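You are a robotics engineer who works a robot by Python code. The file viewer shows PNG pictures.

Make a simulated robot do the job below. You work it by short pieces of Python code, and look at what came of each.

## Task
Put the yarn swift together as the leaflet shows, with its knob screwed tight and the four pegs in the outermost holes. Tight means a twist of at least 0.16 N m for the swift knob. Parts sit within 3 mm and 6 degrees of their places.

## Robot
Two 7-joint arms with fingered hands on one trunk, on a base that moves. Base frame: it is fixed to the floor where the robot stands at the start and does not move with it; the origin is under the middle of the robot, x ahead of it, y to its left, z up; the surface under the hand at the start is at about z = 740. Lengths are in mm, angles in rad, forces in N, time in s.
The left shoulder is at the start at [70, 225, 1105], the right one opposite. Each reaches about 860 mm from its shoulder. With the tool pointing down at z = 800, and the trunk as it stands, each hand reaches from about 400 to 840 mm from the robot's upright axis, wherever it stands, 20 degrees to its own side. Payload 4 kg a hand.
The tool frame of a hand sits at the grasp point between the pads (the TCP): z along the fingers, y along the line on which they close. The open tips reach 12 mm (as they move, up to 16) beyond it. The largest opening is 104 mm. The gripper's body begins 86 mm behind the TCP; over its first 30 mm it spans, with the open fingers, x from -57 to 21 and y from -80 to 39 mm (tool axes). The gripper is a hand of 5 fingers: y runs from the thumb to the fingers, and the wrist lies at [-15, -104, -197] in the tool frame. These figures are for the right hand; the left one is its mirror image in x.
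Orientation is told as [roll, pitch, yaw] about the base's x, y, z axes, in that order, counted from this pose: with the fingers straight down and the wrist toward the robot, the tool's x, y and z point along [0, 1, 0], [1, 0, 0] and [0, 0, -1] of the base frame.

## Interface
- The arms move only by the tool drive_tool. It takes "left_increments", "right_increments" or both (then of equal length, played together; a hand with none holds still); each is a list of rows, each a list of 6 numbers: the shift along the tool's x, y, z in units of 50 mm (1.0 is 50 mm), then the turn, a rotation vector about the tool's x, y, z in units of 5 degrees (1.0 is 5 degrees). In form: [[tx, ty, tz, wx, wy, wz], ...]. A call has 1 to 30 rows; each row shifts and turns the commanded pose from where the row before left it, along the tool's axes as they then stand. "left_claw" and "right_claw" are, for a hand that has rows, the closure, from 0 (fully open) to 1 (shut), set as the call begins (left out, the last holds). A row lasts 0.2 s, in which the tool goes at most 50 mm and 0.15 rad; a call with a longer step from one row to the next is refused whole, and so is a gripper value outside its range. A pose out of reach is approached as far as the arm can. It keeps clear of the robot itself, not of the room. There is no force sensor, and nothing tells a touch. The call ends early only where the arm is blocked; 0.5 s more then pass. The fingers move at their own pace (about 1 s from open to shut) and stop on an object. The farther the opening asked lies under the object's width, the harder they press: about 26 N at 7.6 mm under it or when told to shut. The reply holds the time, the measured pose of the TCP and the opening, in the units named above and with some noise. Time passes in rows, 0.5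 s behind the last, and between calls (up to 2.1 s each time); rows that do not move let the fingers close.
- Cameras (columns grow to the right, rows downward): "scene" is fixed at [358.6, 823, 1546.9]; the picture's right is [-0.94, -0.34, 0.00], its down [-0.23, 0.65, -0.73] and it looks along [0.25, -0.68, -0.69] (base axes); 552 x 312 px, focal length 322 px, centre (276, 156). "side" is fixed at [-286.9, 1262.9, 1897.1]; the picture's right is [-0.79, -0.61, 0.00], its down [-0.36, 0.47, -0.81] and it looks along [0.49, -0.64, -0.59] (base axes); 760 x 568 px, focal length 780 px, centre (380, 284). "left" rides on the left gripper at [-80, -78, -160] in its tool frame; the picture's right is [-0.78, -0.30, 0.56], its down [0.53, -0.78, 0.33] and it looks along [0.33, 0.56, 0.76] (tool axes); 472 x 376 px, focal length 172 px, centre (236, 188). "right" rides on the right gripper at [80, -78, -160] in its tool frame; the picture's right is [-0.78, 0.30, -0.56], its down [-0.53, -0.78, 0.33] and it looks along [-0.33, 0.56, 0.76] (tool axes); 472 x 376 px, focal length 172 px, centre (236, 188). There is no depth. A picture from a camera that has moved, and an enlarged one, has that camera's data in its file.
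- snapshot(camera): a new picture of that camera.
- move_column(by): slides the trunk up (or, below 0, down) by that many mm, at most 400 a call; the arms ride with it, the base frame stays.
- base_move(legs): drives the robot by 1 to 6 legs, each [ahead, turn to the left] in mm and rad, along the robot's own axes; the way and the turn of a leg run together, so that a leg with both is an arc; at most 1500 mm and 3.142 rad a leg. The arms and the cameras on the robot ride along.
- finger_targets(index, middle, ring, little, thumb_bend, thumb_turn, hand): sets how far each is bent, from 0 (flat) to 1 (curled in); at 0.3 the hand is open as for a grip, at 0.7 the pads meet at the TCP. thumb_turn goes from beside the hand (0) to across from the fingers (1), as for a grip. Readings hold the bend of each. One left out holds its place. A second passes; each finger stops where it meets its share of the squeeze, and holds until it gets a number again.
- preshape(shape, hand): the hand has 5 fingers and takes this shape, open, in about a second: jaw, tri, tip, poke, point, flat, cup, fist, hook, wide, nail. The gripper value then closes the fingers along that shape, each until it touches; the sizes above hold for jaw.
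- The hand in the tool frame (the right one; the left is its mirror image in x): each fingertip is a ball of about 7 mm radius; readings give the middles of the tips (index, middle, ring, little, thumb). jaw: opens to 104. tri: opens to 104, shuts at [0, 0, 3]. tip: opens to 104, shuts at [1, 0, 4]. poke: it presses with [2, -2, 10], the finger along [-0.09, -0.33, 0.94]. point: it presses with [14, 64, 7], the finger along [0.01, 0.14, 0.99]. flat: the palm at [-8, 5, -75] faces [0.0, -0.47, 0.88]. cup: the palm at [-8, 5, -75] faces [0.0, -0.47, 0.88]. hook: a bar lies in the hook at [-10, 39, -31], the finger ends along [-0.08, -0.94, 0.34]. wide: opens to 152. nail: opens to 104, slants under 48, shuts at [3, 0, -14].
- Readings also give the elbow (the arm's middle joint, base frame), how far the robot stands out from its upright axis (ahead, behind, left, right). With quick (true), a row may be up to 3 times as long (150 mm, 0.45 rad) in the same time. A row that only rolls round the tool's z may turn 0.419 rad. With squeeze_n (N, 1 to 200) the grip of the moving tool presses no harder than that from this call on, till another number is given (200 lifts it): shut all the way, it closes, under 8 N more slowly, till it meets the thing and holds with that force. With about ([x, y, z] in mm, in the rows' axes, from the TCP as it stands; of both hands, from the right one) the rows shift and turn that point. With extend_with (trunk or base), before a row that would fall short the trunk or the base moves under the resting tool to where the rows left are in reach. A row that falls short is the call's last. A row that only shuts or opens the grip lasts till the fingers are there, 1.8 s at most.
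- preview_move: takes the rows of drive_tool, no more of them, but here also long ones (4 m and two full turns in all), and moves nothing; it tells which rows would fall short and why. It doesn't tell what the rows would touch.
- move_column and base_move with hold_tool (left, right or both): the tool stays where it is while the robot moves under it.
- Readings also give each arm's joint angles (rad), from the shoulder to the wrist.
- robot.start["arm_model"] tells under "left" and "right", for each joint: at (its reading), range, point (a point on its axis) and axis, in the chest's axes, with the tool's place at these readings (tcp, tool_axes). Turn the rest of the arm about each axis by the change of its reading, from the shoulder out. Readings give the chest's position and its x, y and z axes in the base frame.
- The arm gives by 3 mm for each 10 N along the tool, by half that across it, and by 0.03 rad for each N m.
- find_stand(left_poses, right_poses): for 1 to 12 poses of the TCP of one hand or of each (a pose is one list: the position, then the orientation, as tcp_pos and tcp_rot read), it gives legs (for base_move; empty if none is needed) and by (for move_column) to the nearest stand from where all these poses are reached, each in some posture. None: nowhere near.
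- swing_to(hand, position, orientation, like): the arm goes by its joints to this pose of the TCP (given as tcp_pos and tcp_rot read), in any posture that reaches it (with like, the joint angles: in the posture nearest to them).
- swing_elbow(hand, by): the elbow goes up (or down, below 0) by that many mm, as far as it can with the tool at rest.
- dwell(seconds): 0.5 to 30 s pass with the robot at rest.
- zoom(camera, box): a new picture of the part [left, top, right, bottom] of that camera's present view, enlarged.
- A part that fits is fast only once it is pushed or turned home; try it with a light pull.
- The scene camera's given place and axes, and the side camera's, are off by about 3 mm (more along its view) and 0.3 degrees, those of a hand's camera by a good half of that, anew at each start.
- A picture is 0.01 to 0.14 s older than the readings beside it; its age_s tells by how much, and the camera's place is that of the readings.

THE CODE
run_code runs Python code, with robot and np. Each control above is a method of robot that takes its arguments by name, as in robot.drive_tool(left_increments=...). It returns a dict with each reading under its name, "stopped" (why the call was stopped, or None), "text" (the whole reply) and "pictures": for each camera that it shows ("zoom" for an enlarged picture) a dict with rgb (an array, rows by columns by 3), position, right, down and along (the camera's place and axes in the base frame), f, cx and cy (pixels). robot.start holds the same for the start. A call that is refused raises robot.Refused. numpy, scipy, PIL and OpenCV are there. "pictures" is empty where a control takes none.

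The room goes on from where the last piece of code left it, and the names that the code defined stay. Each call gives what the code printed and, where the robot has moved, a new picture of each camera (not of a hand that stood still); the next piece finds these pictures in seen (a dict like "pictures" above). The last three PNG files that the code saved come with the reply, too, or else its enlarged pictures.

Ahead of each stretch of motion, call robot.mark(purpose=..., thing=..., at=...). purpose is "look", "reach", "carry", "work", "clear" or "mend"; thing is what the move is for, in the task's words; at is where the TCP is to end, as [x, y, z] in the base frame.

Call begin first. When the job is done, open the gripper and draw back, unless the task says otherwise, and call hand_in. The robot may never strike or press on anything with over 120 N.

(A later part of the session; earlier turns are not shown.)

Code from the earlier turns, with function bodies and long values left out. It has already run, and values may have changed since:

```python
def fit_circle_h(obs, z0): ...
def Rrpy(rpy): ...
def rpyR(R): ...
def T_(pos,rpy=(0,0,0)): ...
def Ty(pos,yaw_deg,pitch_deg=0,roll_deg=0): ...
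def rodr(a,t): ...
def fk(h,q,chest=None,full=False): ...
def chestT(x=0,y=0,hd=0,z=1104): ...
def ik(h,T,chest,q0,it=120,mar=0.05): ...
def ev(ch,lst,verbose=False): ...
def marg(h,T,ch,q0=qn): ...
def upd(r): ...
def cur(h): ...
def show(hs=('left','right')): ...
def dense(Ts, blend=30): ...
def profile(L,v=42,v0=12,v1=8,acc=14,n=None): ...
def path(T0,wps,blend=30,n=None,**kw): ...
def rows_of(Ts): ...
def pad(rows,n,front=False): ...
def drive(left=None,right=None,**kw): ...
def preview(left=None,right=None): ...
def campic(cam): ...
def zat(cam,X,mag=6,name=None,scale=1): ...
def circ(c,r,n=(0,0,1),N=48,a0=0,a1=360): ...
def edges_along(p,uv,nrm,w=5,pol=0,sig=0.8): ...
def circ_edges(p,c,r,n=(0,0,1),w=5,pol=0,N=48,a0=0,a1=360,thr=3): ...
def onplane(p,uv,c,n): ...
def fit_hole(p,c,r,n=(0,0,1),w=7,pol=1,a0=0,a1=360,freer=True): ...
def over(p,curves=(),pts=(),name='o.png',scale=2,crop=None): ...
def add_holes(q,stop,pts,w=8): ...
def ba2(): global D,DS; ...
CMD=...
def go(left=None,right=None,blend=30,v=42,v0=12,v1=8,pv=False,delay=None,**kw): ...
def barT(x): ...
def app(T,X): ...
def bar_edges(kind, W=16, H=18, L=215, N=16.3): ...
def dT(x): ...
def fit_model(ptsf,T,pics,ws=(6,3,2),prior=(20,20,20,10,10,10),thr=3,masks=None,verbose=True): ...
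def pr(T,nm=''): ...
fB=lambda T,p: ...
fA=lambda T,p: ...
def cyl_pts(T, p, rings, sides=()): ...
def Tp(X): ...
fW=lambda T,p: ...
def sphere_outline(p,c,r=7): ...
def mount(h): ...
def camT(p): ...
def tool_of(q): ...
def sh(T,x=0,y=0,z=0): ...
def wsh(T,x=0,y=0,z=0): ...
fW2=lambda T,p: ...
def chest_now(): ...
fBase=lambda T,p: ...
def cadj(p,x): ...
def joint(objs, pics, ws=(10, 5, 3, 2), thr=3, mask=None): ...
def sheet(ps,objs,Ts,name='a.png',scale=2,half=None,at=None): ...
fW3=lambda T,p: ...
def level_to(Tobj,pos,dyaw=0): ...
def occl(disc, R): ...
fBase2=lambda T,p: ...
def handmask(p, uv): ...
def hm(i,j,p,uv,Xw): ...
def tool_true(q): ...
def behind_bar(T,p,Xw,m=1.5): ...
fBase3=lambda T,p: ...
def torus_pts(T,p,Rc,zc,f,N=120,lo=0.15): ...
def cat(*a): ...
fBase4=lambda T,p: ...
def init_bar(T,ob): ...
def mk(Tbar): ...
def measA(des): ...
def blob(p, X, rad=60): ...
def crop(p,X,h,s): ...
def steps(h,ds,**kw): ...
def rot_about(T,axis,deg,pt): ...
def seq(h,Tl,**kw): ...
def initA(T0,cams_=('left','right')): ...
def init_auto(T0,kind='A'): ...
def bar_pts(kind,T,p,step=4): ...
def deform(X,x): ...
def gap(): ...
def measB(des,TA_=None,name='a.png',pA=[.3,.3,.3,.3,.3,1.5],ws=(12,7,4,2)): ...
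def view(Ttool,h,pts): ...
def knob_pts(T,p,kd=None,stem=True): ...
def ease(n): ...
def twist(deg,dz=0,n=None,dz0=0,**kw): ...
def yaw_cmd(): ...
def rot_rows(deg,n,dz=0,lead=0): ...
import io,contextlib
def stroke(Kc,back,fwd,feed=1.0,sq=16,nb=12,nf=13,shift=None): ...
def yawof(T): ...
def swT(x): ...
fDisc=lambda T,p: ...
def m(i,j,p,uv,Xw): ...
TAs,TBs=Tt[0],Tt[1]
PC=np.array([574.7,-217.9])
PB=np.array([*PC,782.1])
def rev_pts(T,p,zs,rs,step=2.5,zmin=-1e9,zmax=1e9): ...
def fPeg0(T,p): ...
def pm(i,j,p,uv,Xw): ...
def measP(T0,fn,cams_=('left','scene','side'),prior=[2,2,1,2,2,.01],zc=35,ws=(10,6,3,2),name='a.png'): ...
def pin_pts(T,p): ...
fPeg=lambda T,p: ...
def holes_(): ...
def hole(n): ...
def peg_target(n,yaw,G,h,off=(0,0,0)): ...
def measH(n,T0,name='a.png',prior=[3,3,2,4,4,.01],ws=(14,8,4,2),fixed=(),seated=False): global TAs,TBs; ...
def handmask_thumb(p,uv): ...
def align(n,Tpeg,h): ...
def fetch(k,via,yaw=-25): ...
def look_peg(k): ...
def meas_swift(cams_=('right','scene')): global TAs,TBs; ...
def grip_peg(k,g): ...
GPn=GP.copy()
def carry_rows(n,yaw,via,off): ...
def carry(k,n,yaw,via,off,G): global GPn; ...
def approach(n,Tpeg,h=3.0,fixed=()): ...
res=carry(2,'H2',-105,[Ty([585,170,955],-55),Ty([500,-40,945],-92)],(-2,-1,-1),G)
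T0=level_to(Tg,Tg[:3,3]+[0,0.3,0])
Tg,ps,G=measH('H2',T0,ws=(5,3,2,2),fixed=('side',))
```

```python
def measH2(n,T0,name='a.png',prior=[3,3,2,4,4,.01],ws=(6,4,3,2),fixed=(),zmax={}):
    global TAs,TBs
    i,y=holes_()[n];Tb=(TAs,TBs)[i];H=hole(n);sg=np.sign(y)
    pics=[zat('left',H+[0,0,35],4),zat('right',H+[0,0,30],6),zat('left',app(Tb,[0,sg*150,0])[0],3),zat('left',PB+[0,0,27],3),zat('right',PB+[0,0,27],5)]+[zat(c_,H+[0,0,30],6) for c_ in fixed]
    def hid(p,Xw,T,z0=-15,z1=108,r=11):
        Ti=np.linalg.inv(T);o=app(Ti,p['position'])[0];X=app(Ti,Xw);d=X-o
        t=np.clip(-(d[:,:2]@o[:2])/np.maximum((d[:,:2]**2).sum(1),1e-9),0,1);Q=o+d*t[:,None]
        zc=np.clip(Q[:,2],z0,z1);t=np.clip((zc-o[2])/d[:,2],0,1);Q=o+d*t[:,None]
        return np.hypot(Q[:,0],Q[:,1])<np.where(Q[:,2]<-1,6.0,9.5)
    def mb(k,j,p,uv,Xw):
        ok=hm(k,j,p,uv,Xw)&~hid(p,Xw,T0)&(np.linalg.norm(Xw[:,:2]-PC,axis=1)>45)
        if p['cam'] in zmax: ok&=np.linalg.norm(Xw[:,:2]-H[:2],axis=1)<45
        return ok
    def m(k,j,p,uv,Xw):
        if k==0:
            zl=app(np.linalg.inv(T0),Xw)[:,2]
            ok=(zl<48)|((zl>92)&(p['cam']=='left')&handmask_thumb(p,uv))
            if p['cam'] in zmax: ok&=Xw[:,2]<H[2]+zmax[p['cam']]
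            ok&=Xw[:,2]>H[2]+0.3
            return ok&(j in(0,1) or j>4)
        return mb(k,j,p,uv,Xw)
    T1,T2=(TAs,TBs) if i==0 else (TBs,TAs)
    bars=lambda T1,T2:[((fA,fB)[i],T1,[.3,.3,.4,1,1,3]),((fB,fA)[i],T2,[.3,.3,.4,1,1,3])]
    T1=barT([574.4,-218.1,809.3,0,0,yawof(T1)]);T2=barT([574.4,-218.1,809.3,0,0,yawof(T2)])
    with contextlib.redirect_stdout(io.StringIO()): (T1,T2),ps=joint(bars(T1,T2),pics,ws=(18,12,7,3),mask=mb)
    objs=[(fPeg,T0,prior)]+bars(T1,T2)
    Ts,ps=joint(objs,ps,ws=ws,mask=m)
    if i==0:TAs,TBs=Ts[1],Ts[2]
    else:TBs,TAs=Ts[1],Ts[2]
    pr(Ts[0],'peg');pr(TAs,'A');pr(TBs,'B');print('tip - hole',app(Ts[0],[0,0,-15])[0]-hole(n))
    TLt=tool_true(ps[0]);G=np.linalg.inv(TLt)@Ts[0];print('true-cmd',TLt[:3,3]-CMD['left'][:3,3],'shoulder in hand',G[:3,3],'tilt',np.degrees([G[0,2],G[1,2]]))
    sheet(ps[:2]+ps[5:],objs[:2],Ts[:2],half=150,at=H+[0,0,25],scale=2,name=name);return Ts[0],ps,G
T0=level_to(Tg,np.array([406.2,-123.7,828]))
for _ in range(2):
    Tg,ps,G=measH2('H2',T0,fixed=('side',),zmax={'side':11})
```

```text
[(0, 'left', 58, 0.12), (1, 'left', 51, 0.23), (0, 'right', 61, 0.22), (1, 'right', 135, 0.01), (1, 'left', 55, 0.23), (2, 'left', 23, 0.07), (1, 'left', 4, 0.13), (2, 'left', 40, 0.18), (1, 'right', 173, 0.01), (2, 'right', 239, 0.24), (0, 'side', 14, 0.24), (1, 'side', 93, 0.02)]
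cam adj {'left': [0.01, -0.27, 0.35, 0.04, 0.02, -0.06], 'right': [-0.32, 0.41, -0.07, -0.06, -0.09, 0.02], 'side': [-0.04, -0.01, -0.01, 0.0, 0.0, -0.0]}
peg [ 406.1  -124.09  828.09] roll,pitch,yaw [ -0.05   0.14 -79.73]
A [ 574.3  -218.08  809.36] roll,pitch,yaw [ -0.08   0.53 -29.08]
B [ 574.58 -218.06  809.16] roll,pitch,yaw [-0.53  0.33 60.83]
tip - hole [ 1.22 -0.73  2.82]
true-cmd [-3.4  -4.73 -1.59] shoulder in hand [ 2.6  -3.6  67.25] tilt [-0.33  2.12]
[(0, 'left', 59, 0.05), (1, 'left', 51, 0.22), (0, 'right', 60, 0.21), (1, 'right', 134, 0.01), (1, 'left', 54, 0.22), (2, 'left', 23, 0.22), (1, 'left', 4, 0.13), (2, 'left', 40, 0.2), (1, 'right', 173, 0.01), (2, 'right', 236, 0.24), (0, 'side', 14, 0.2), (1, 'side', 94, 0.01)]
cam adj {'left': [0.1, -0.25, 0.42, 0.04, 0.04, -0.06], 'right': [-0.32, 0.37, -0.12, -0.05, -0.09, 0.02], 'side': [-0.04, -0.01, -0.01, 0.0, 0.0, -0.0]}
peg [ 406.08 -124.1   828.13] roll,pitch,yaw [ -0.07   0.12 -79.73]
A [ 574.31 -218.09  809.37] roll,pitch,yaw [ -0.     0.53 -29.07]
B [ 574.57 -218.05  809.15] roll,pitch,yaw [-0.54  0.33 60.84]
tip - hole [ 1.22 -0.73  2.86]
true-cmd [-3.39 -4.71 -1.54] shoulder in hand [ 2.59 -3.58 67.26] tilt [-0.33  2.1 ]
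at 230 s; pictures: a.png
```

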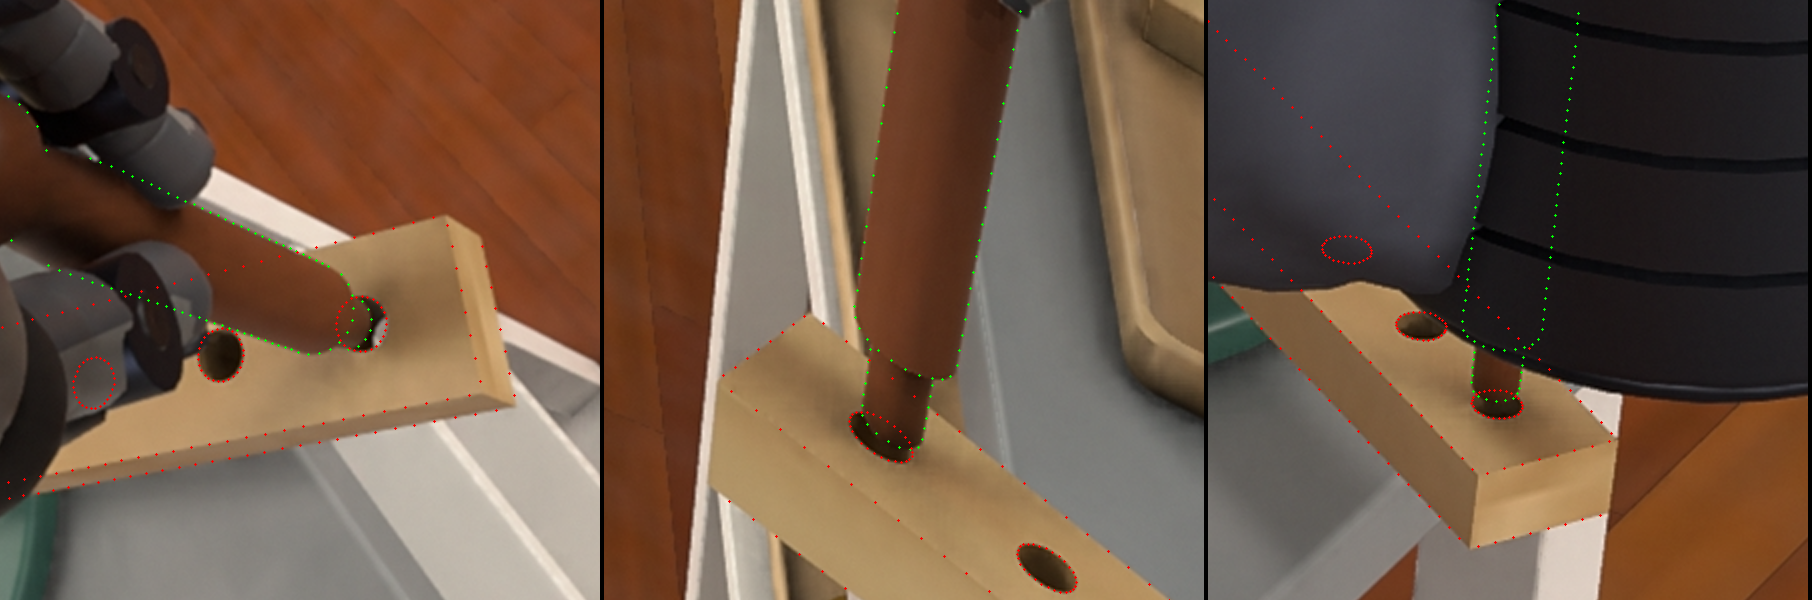

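```python
r=steps('left',[(-1.22,0.73,-1.7)])
Tg,ps,G=measH2('H2',wsh(Tg,-1.22,0.73,-1.7),fixed=('side',),zmax={'side':11})
```

```text
t 231.0 left [403.7, -120.1, 894.8] [  -0.29   -2.06 -105.02] err [-2.  -1.  -0.5] open 3.6
[(0, 'left', 61, 0.25), (1, 'left', 39, 0.07), (0, 'right', 61, 0.2), (1, 'right', 125, 0.01), (1, 'left', 40, 0.22), (2, 'left', 25, 0.21), (1, 'left', 3, 0.22), (2, 'left', 41, 0.04), (1, 'right', 170, 0.0), (2, 'right', 242, 0.24), (0, 'side', 11, 0.01), (1, 'side', 86, 0.03)]
cam adj {'left': [0.27, -0.09, 0.55, 0.02, 0.08, -0.1], 'right': [-0.48, 0.34, -0.19, -0.06, -0.12, 0.02], 'side': [-0.06, -0.02, -0.01, -0.0, 0.0, -0.0]}
peg [ 404.01 -122.95  826.28] roll,pitch,yaw [ -0.05   0.11 -79.73]
A [ 574.35 -218.05  809.3 ] roll,pitch,yaw [  0.03   0.54 -29.09]
B [ 574.53 -218.1   809.18] roll,pitch,yaw [-0.55  0.33 60.82]
tip - hole [-0.85  0.42  1.  ]
true-cmd [-4.18 -4.35 -1.8 ] shoulder in hand [ 2.51 -3.65 67.15] tilt [-0.31  2.13]
at 231 s; pictures: scene, side, a.png
```

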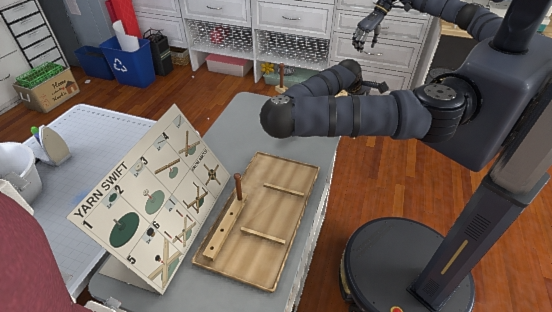

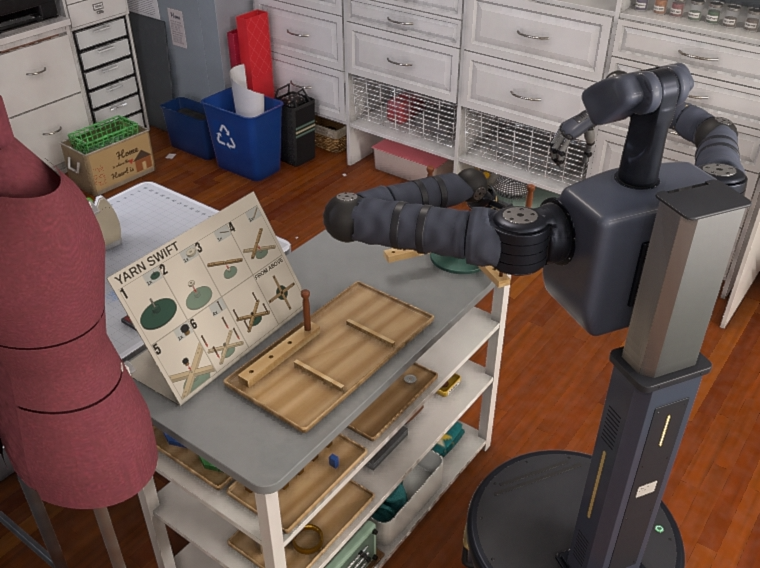

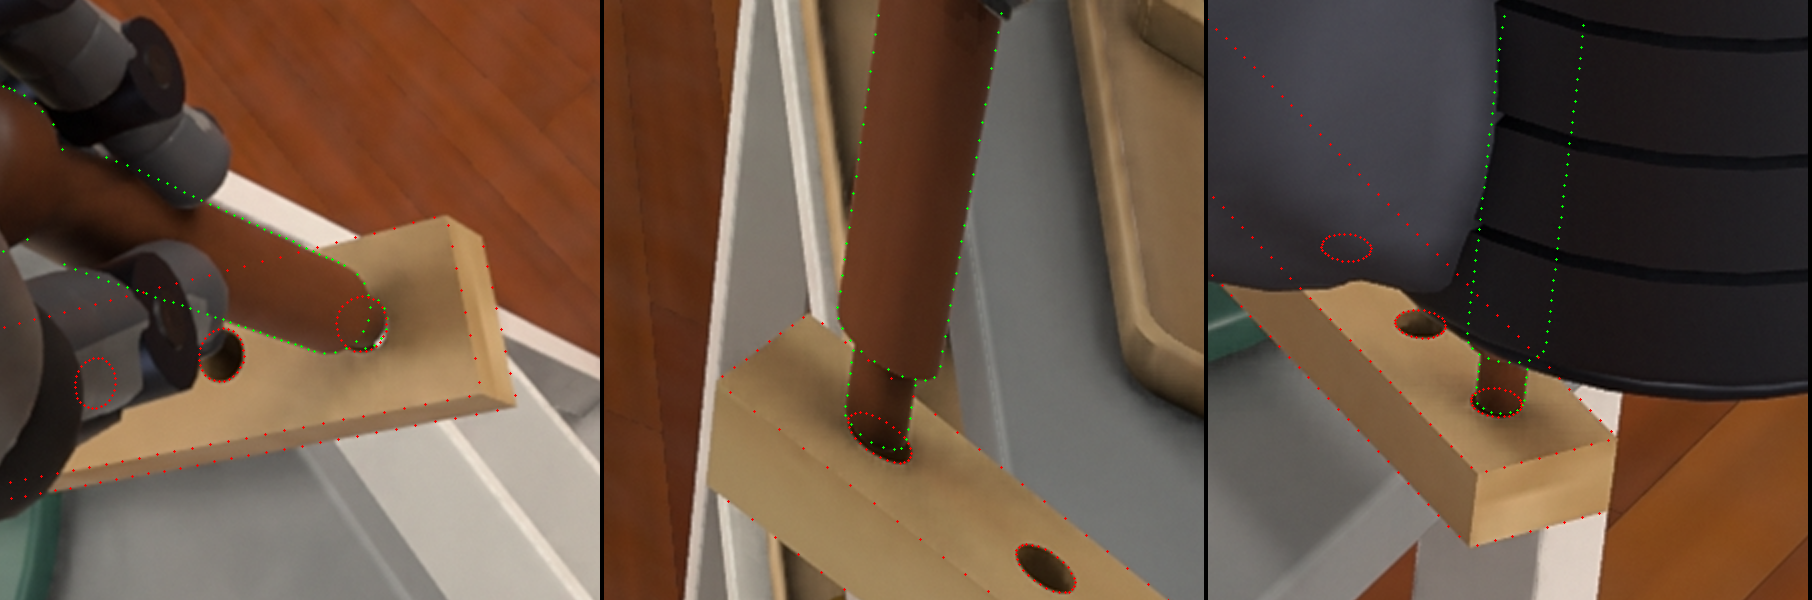

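```python
r=steps('left',[(0.7,-0.35,-0.5),(0,0,-1.3),(0,0,-2.0),(0,0,-2.2)])
Tg,ps,G=measH2('H2',wsh(Tg,0.7,-0.35,-6.0),fixed=('side',),zmax={'side':11})
```

```text
t 232.2 left [406.2, -119.2, 887.5] [  -0.29   -2.18 -104.85] err [-0.2  0.3 -1.8] open 5.0
[(0, 'left', 53, 0.25), (1, 'left', 47, 0.26), (0, 'right', 53, 0.24), (1, 'right', 114, 0.01), (1, 'left', 47, 0.26), (2, 'left', 22, 0.22), (1, 'left', 8, 0.23), (2, 'left', 40, 0.13), (1, 'right', 172, 0.02), (2, 'right', 244, 0.23), (0, 'side', 15, 0.23), (1, 'side', 74, 0.02)]
cam adj {'left': [-0.14, -0.32, -0.06, 0.05, -0.03, 0.01], 'right': [-0.28, 0.32, 0.05, -0.04, -0.03, -0.02], 'side': [-0.01, -0.0, 0.0, -0.0, 0.0, -0.0]}
peg [ 404.94 -123.93  820.97] roll,pitch,yaw [ -0.63  -0.73 -79.74]
A [ 574.3  -218.12  809.36] roll,pitch,yaw [  0.06   0.54 -29.  ]
B [ 574.57 -218.02  809.2 ] roll,pitch,yaw [-0.47  0.32 60.98]
tip - hole [ 0.12 -0.35 -4.3 ]
true-cmd [-3.25 -3.82 -1.33] shoulder in hand [ 2.13 -2.3  66.97] tilt [0.2  1.23]
at 232 s; pictures: scene, left, side, a.png
```

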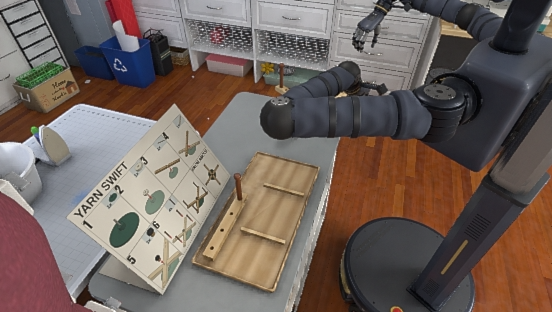

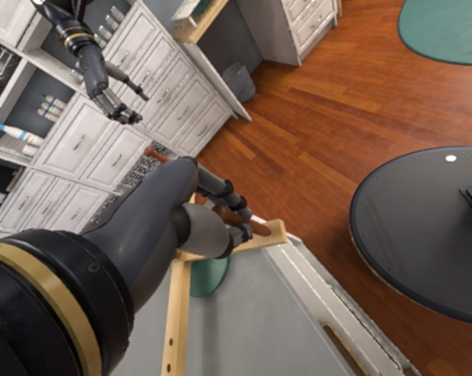

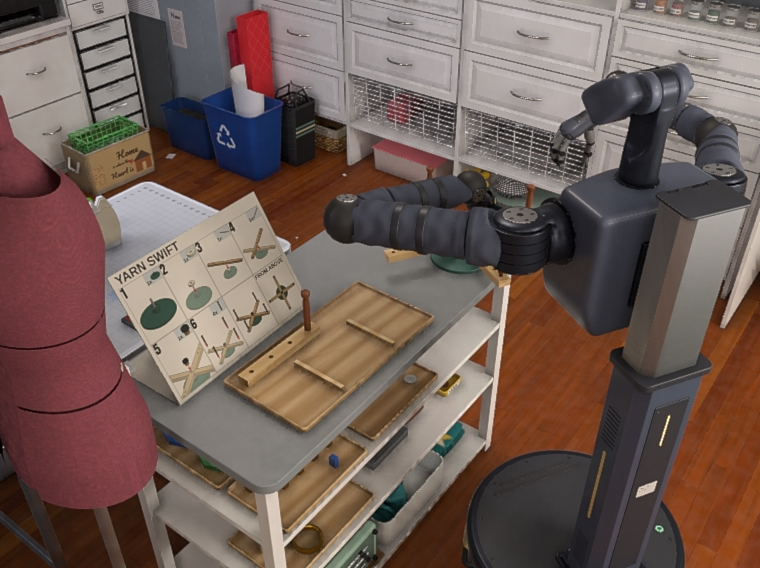

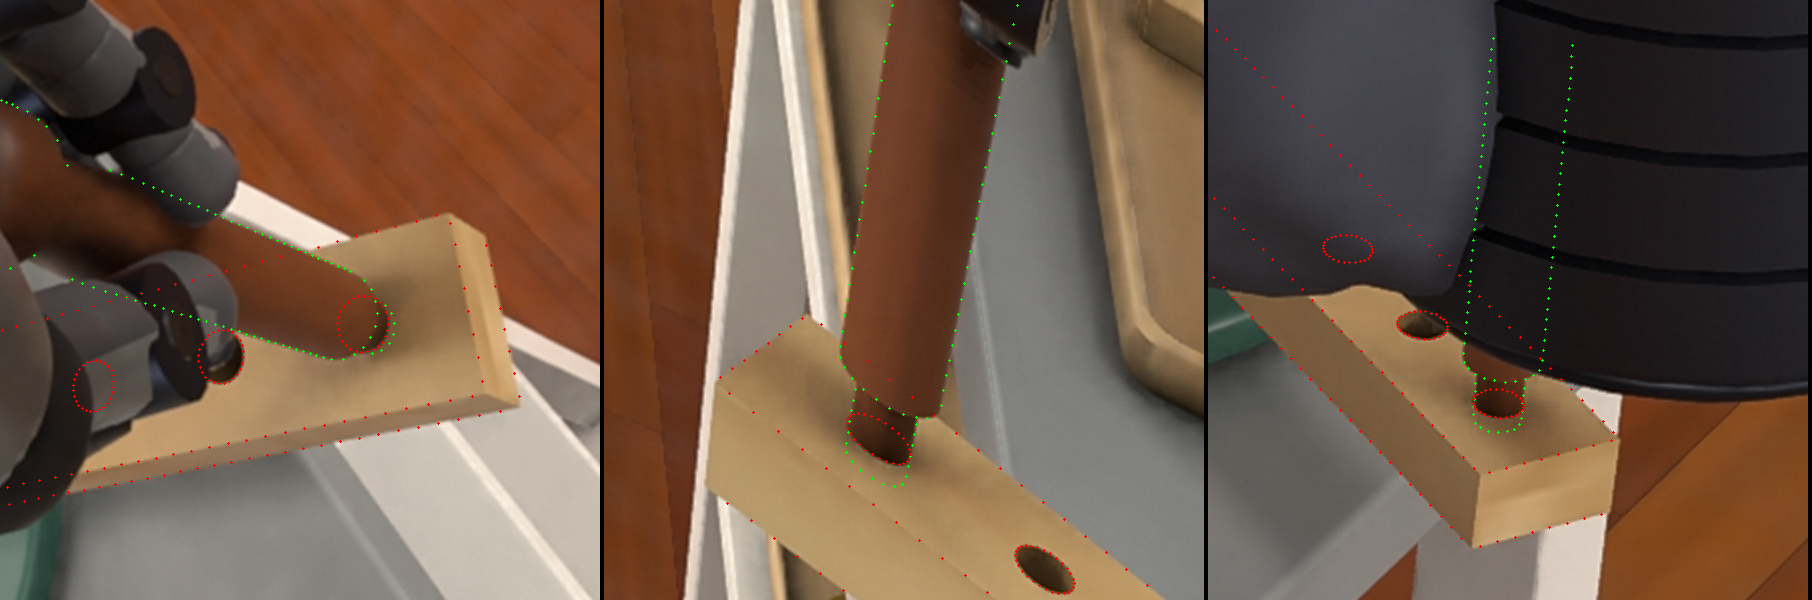

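```python
r=steps('left',[(-0.3,-0.4,-3.5),(0,0,-3.8),(0,0,-3.2),(0,0,-2.2)])
Tg,ps,G=measH2('H2',wsh(level_to(Tg,Tg[:3,3]),0,0,-12.0),fixed=('side',),zmax={'side':11},ws=(8,5,3,2))
```

```text
t 233.4 left [404.2, -120.9, 876.4] [  -0.4    -2.12 -104.85] err [-1.9 -1.  -0.2] open 4.9
[(0, 'left', 43, 0.2), (1, 'left', 39, 0.04), (0, 'right', 36, 0.19), (1, 'right', 111, 0.01), (1, 'left', 39, 0.04), (2, 'left', 22, 0.2), (2, 'left', 38, 0.07), (1, 'right', 165, 0.0), (2, 'right', 247, 0.24), (0, 'side', 6, 0.13), (1, 'side', 67, 0.03)]
cam adj {'left': [0.0, -0.28, 0.23, 0.05, 0.02, 0.01], 'right': [-0.31, 0.46, 0.06, -0.05, -0.04, -0.02], 'side': [-0.02, -0.01, 0.0, -0.0, 0.0, -0.0]}
peg [ 405.04 -123.71  808.03] roll,pitch,yaw [  0.1    0.38 -79.73]
A [ 574.32 -218.13  809.27] roll,pitch,yaw [ -0.28   0.22 -29.13]
B [ 574.61 -217.98  809.22] roll,pitch,yaw [ 0.2  -0.36 61.09]
tip - hole [  0.61   0.37 -14.98]
true-cmd [-3.74 -3.92 -1.7 ] shoulder in hand [ 2.84 -3.17 66.81] tilt [-0.52  2.31]
at 234 s; pictures: scene, left, side, a.png
```

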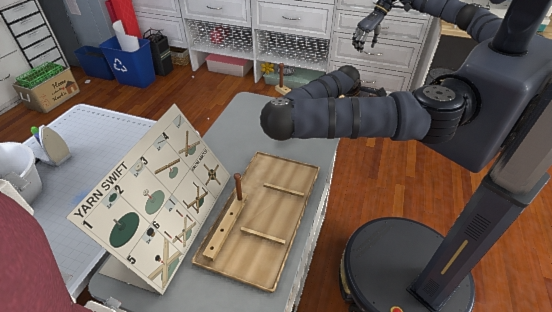

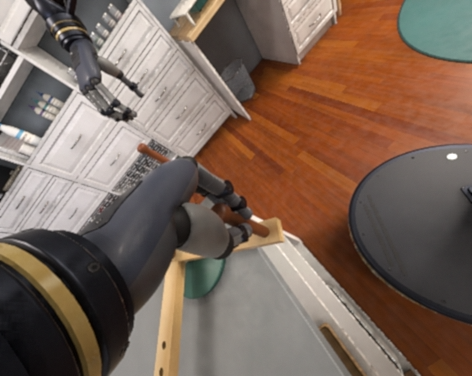

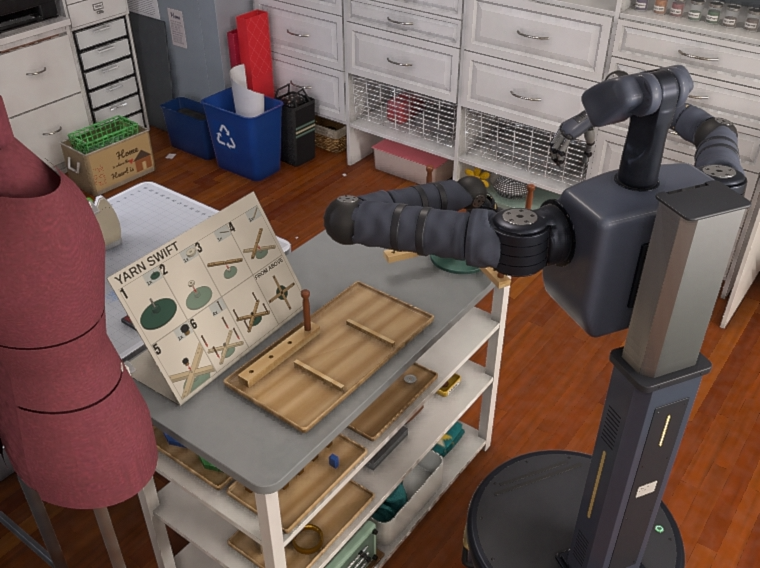

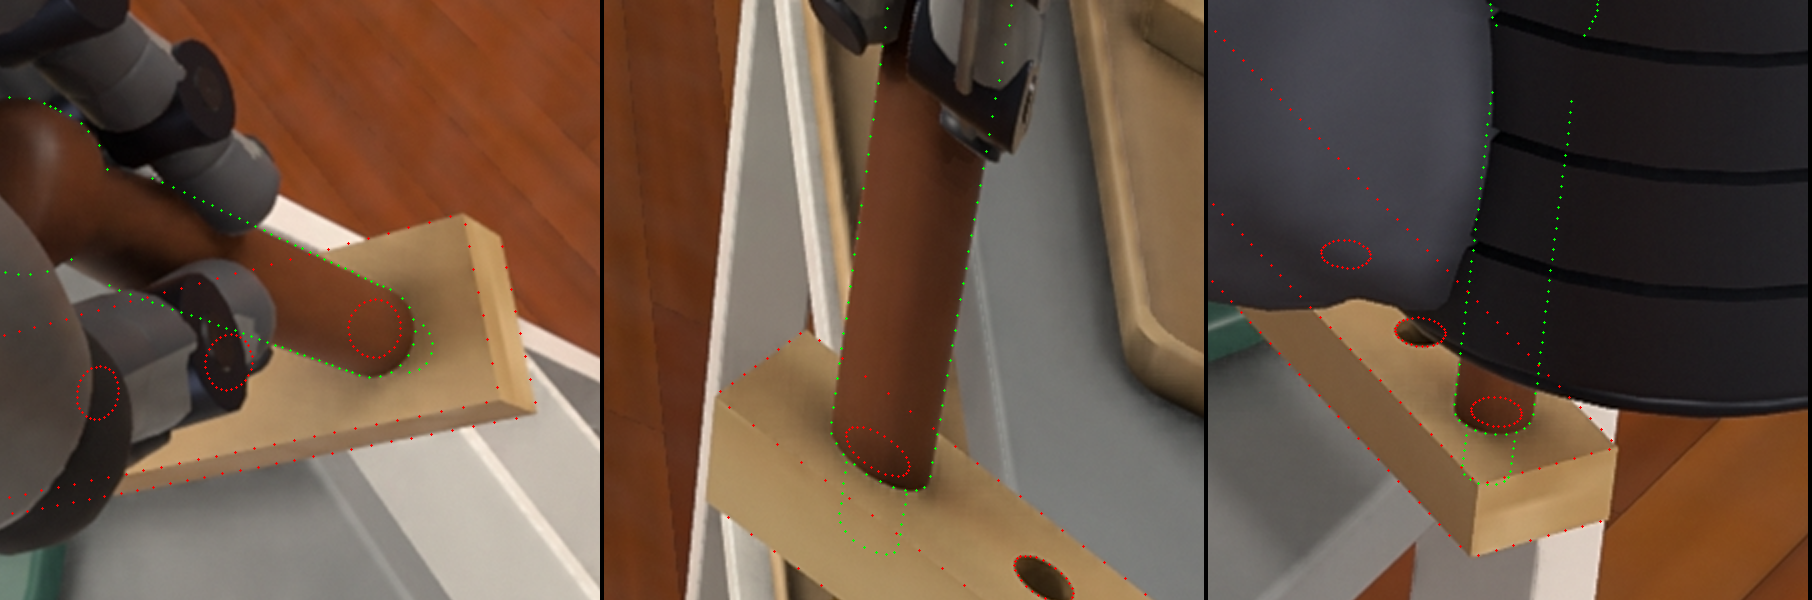

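```python
p=CMD['left'][:3,3]
robot.mark(purpose='work',thing='press peg 3 home',at=[float(p[0]),float(p[1]),float(p[2]-1.5)])
r=steps('left',[(0,0,-1.5)])
ok=fetch(3,via=[Ty([530,-10,985],-82)],yaw=-25)
if ok: g=look_peg(3)
```

```text
t 234.0 left [404.8, -120.9, 874.1] [  -0.29   -2.12 -104.79] err [-1.3 -1.  -1. ] open 4.9
t 240.2 left [676.8, 271.5, 900.9] [  0.29   0.17 -24.92] err [-3.  -0.4 -0.1] open 44.2 q [ 1.64  1.89 -1.7   1.96  1.39 -0.89  0.22]
[(0, 'left', 93, 0.24)]
cam adj {'left': [-1.52, -1.15, -0.6, 0.03, 0.19, -0.02]}
true-cmd [-5.1  -1.34  1.23] shaft in tool [ 0.02 -1.15 71.48]
at 240 s; pictures: scene, left, side, a.png
```

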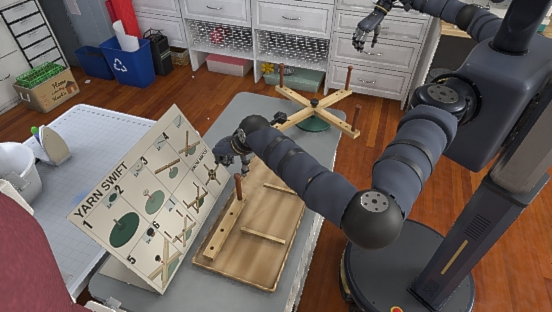

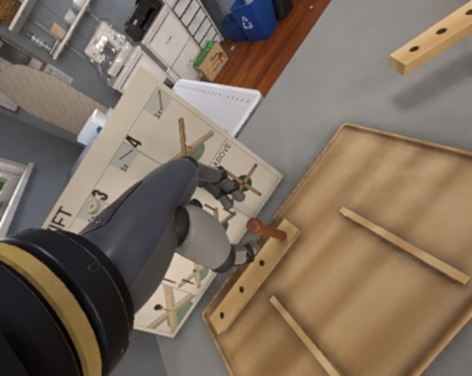

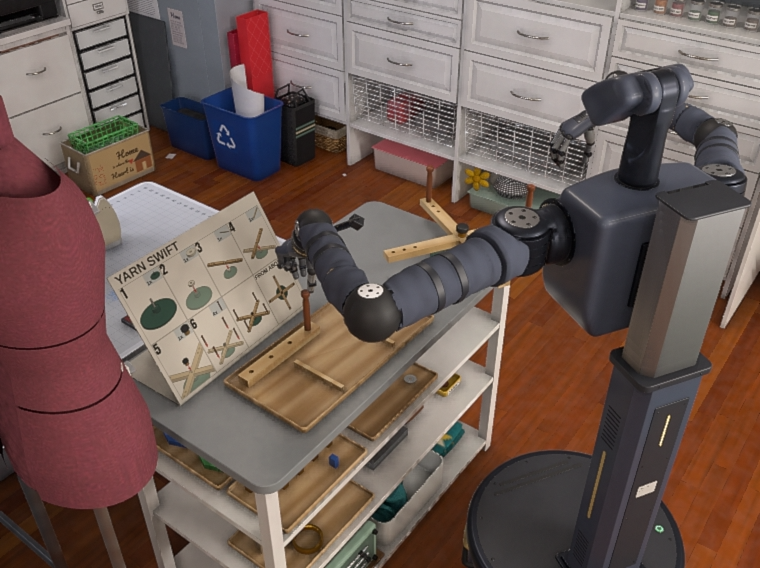

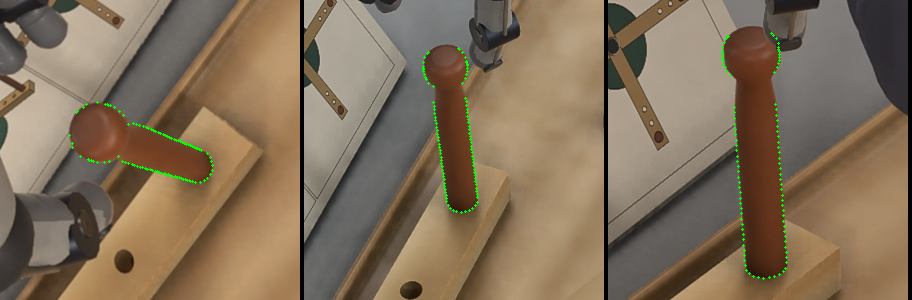

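```python
meas_swift()
print([ (n,np.round(hole(n),1)) for n in ('H1','H2','H3','H4')])
Tg,pp,G=grip_peg(3,g)
```

```text
A [ 574.26 -218.04  809.31] roll,pitch,yaw [ -0.06   0.46 -29.11]
B [ 574.49 -217.98  809.22] roll,pitch,yaw [-0.15  0.03 60.93]
[('H1', array([668.8, -48.3, 810.8])), ('H2', array([ 404.7, -123.6,  809.3])), ('H3', array([ 479.7, -387.8,  807.8])), ('H4', array([ 744.3, -312.4,  809.1]))]
t 241.6 left [677.5, 270.2, 833.9] [  0.29   0.17 -24.92] err [-3.1 -0.3  1.2] open 44.2 q [ 1.58  1.85 -1.87  1.92  1.28 -0.67  0.29]
[[-9.0, 6.8, 3.7], [9.1, 8.7, 3.8], [25.0, -7.5, -60.1], [36.6, -7.3, -66.1], [-0.9, -14.3, 1.4]] 6.6
[(0, 'left', 46, 0.21), (0, 'scene', 51, 0.03), (0, 'side', 50, 0.21)]
cam adj {'left': [-0.64, -0.14, -0.47, -0.04, 0.06, 0.0], 'scene': [0.01, 0.01, 0.0, 0.0, -0.0, 0.0], 'side': [-0.0, 0.0, -0.0, 0.0, 0.0, -0.0]}
peg [673.19 271.08 768.92] roll,pitch,yaw [ 1.29  0.58 -0.  ]
true-cmd [-3.36 -1.12 -0.88] shoulder in hand [-0.47 -4.28 62.92] tilt [0.29 1.36]
at 244 s; pictures: scene, left, side, a.png
```

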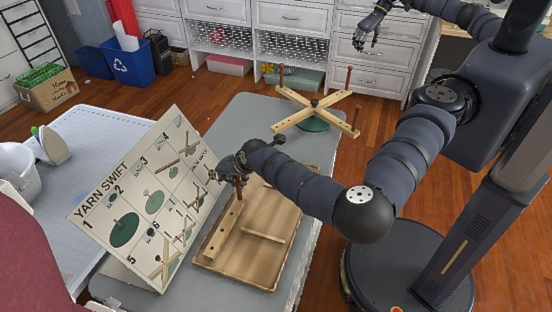

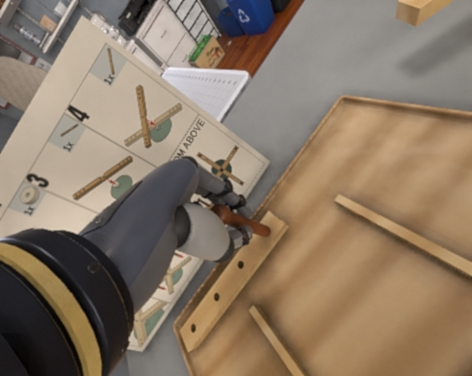

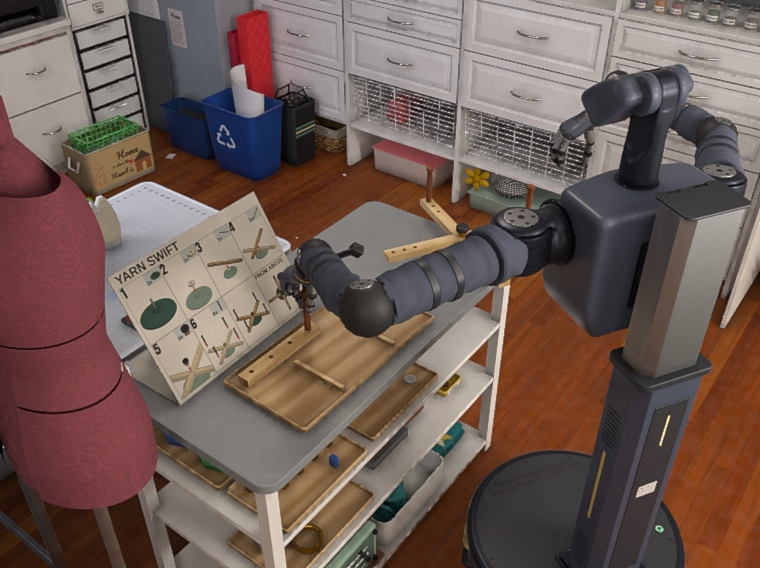

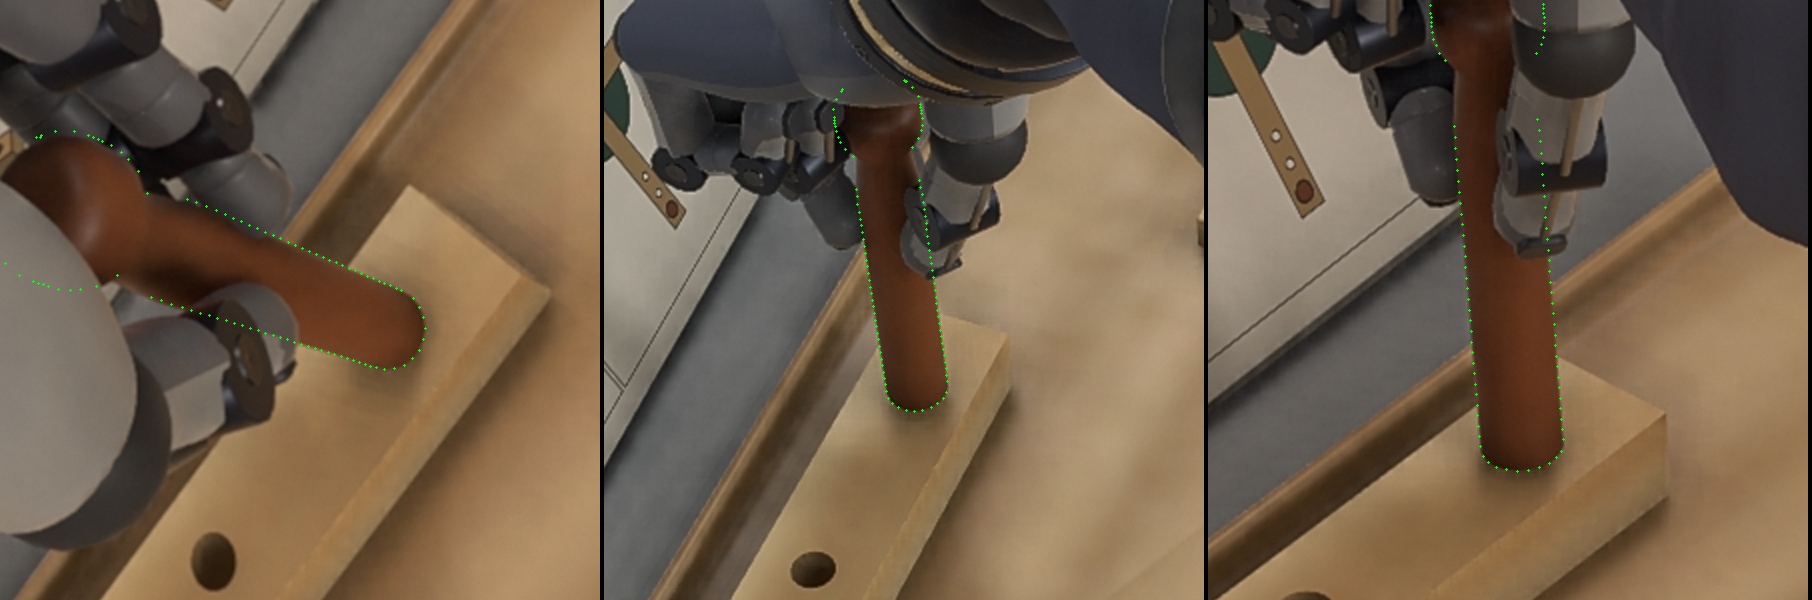

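```python
def carry_rows(n,yaw,via,off):
    tgt=peg_target(n,yaw,GPn,15+14,off=off);T=CMD['left']
    slow=[wsh(T,z=z) for z in(3,8,15,24)]
    W_=[wsh(T,0,-8,95)]+via+[wsh(tgt,z=30),tgt]
    return slow+path(slow[-1],W_,blend=[45]+[80]*len(via)+[22],v=47,v0=12,v1=6,acc=18)[1:]
_measH=measH
def measH(n,T0,ws=None,**k): return measH2(n,T0,ws=(14,9,5,3,2),**k)
res=carry(3,'H1',-40,[Ty([674,110,940],-32)],(-3,-2,-1.5),G)
if res: Tg,ps,G=res
```

```text
t 247.6 left [673.9, -48.7, 905.0] [  0.52  -1.38 -39.94] err [-0.1 -0.7 -0.2] open 6.7
[ 1.54  1.1  -1.64  1.96  1.03 -1.01  0.85]
[(0, 'left', 64, 0.23), (1, 'left', 149, 0.02), (0, 'right', 68, 0.22), (1, 'right', 177, 0.23), (2, 'right', 5, 0.02), (1, 'left', 199, 0.01), (1, 'left', 71, 0.02), (2, 'left', 106, 0.02), (1, 'right', 242, 0.23), (2, 'right', 171, 0.02)]
cam adj {'left': [-0.21, -0.2, -0.12, 0.03, -0.03, 0.04], 'right': [-0.06, 0.1, 0.25, -0.02, 0.02, -0.01]}
peg [669.91 -48.32 840.17] roll,pitch,yaw [  0.32   0.94 -15.1 ]
A [ 574.14 -218.2   809.44] roll,pitch,yaw [  0.15   0.42 -29.09]
B [ 574.69 -217.93  809.09] roll,pitch,yaw [-0.3   0.15 60.91]
tip - hole [ 1.29  0.35 14.3 ]
true-cmd [-3.17 -3.55 -0.37] shoulder in hand [ 1.12 -4.33 64.54] tilt [-0.07  2.07]
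at 248 s; pictures: scene, left, side, a.png
```

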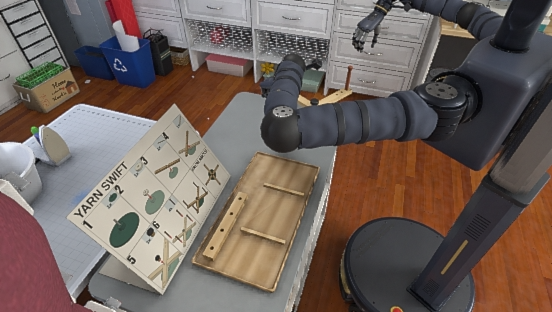

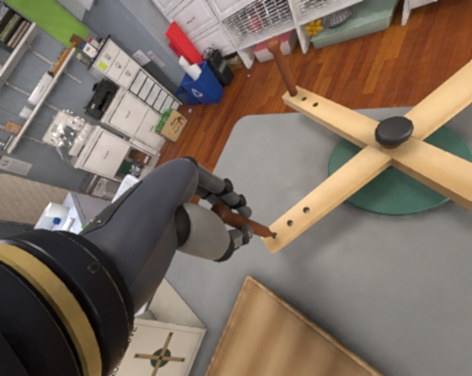

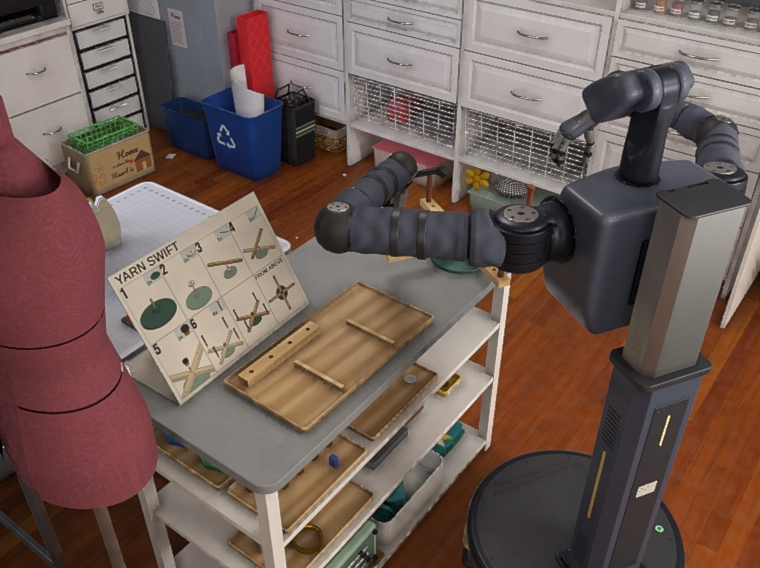

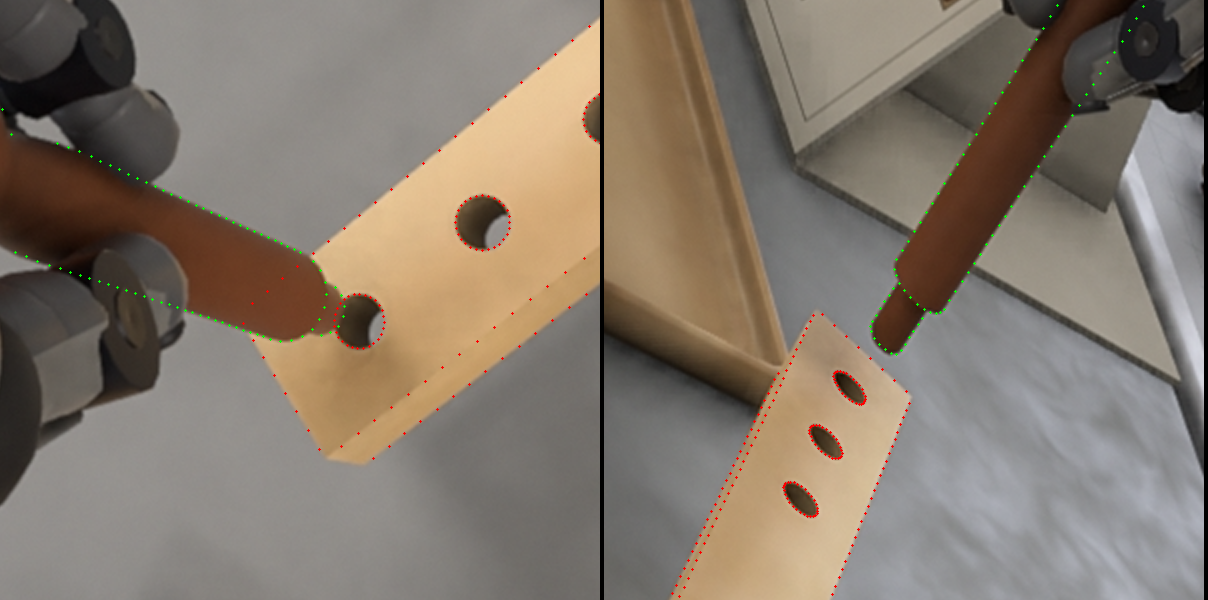

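```python
Tg,ps,G=approach('H1',Tg,h=1.8)
```

```text
t 248.3 left [670.4, -47.5, 892.7] [ -0.17  -1.78 -39.99] err [-2.2 -0.6  0.1] open 6.9 q [ 1.53  1.12 -1.64  1.97  1.02 -0.98  0.86]
[(0, 'left', 62, 0.06), (1, 'left', 126, 0.02), (0, 'right', 64, 0.2), (1, 'right', 159, 0.23), (2, 'right', 5, 0.02), (1, 'left', 178, 0.02), (1, 'left', 68, 0.06), (2, 'left', 106, 0.02), (1, 'right', 227, 0.23), (2, 'right', 173, 0.03)]
cam adj {'left': [-0.14, -0.32, -0.02, 0.07, -0.02, 0.03], 'right': [-0.24, 0.21, 0.34, -0.03, 0.02, -0.02]}
peg [665.97 -50.37 827.61] roll,pitch,yaw [  1.12  -2.24 -15.08]
A [ 574.16 -218.22  809.48] roll,pitch,yaw [  0.14   0.4  -29.15]
B [ 574.74 -217.95  809.12] roll,pitch,yaw [-0.3   0.19 60.87]
tip - hole [-3.27 -2.32  1.77]
true-cmd [-3.5  -3.13 -0.33] shoulder in hand [-2.24 -4.34 64.6 ] tilt [2.48 1.93]
at 248 s; pictures: scene, left, side, a.png
```

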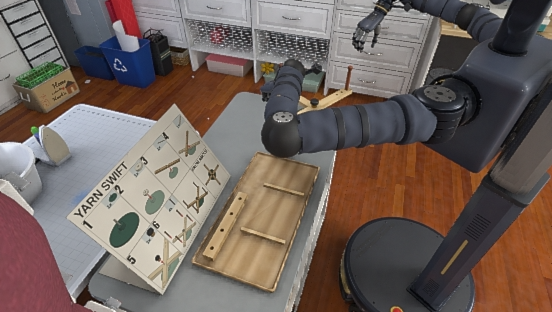

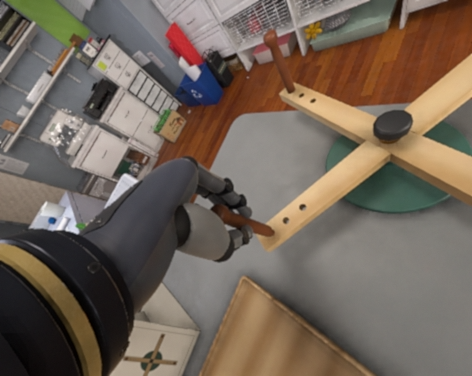

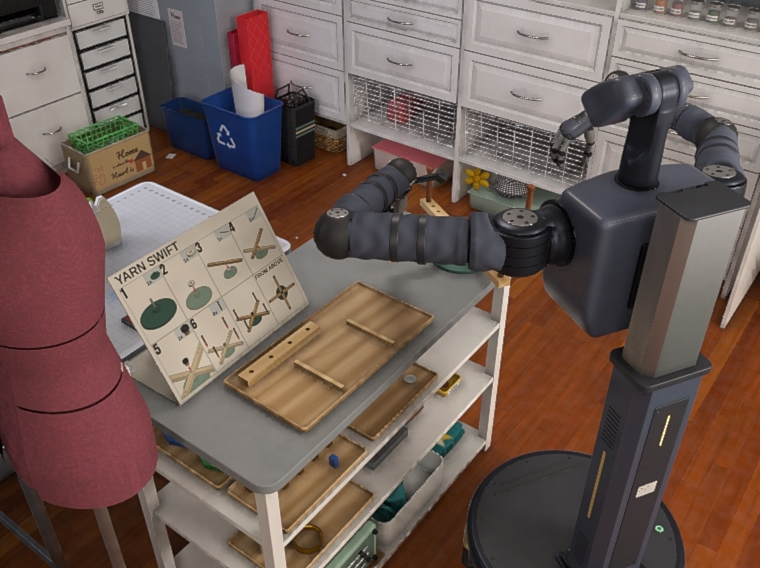

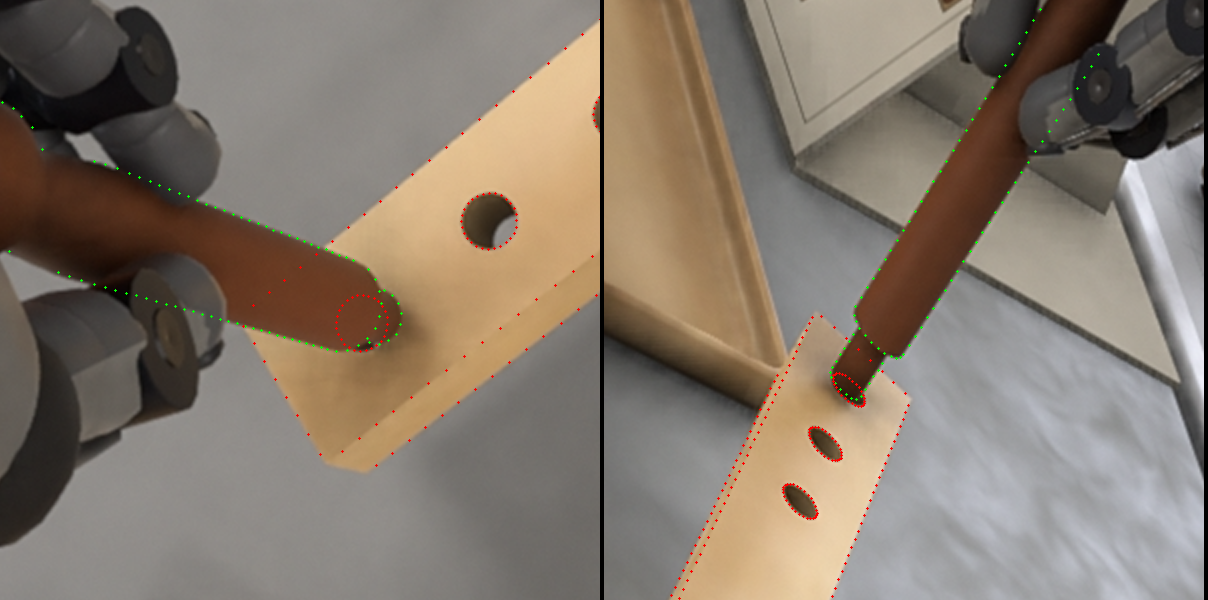

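```python
des,tgt=align('H1',Tg,1.5)
go(left=[tgt],v=4,v0=3,v1=2,blend=1)
Tg,ps,G=measH2('H1',des,ws=(12,8,5,3,2))
```

```text
t 249.4 left [670.7, -46.5, 891.7] [  2.23  -1.72 -39.99] err [-2.9  0.7 -0.9] open 6.9 q [ 1.53  1.1  -1.64  1.98  0.99 -1.02  0.87]
[(0, 'left', 62, 0.12), (1, 'left', 123, 0.02), (0, 'right', 61, 0.22), (1, 'right', 162, 0.21), (2, 'right', 5, 0.01), (1, 'left', 178, 0.02), (1, 'left', 58, 0.03), (2, 'left', 99, 0.01), (1, 'right', 224, 0.22), (2, 'right', 172, 0.01)]
cam adj {'left': [-0.11, -0.12, -0.14, 0.02, -0.03, 0.01], 'right': [-0.12, 0.01, 0.2, -0.0, 0.03, -0.02]}
peg [668.07 -47.5  827.51] roll,pitch,yaw [  0.46  -0.23 -15.1 ]
A [ 574.17 -218.26  809.44] roll,pitch,yaw [  0.2   0.5 -29.1]
B [ 574.66 -217.99  809.13] roll,pitch,yaw [-0.35  0.21 60.92]
tip - hole [-0.72  0.97  1.39]
true-cmd [-3.57 -1.96 -0.52] shoulder in hand [-2.64 -4.46 64.44] tilt [2.79 1.99]
at 249 s; pictures: scene, side, a.png
```

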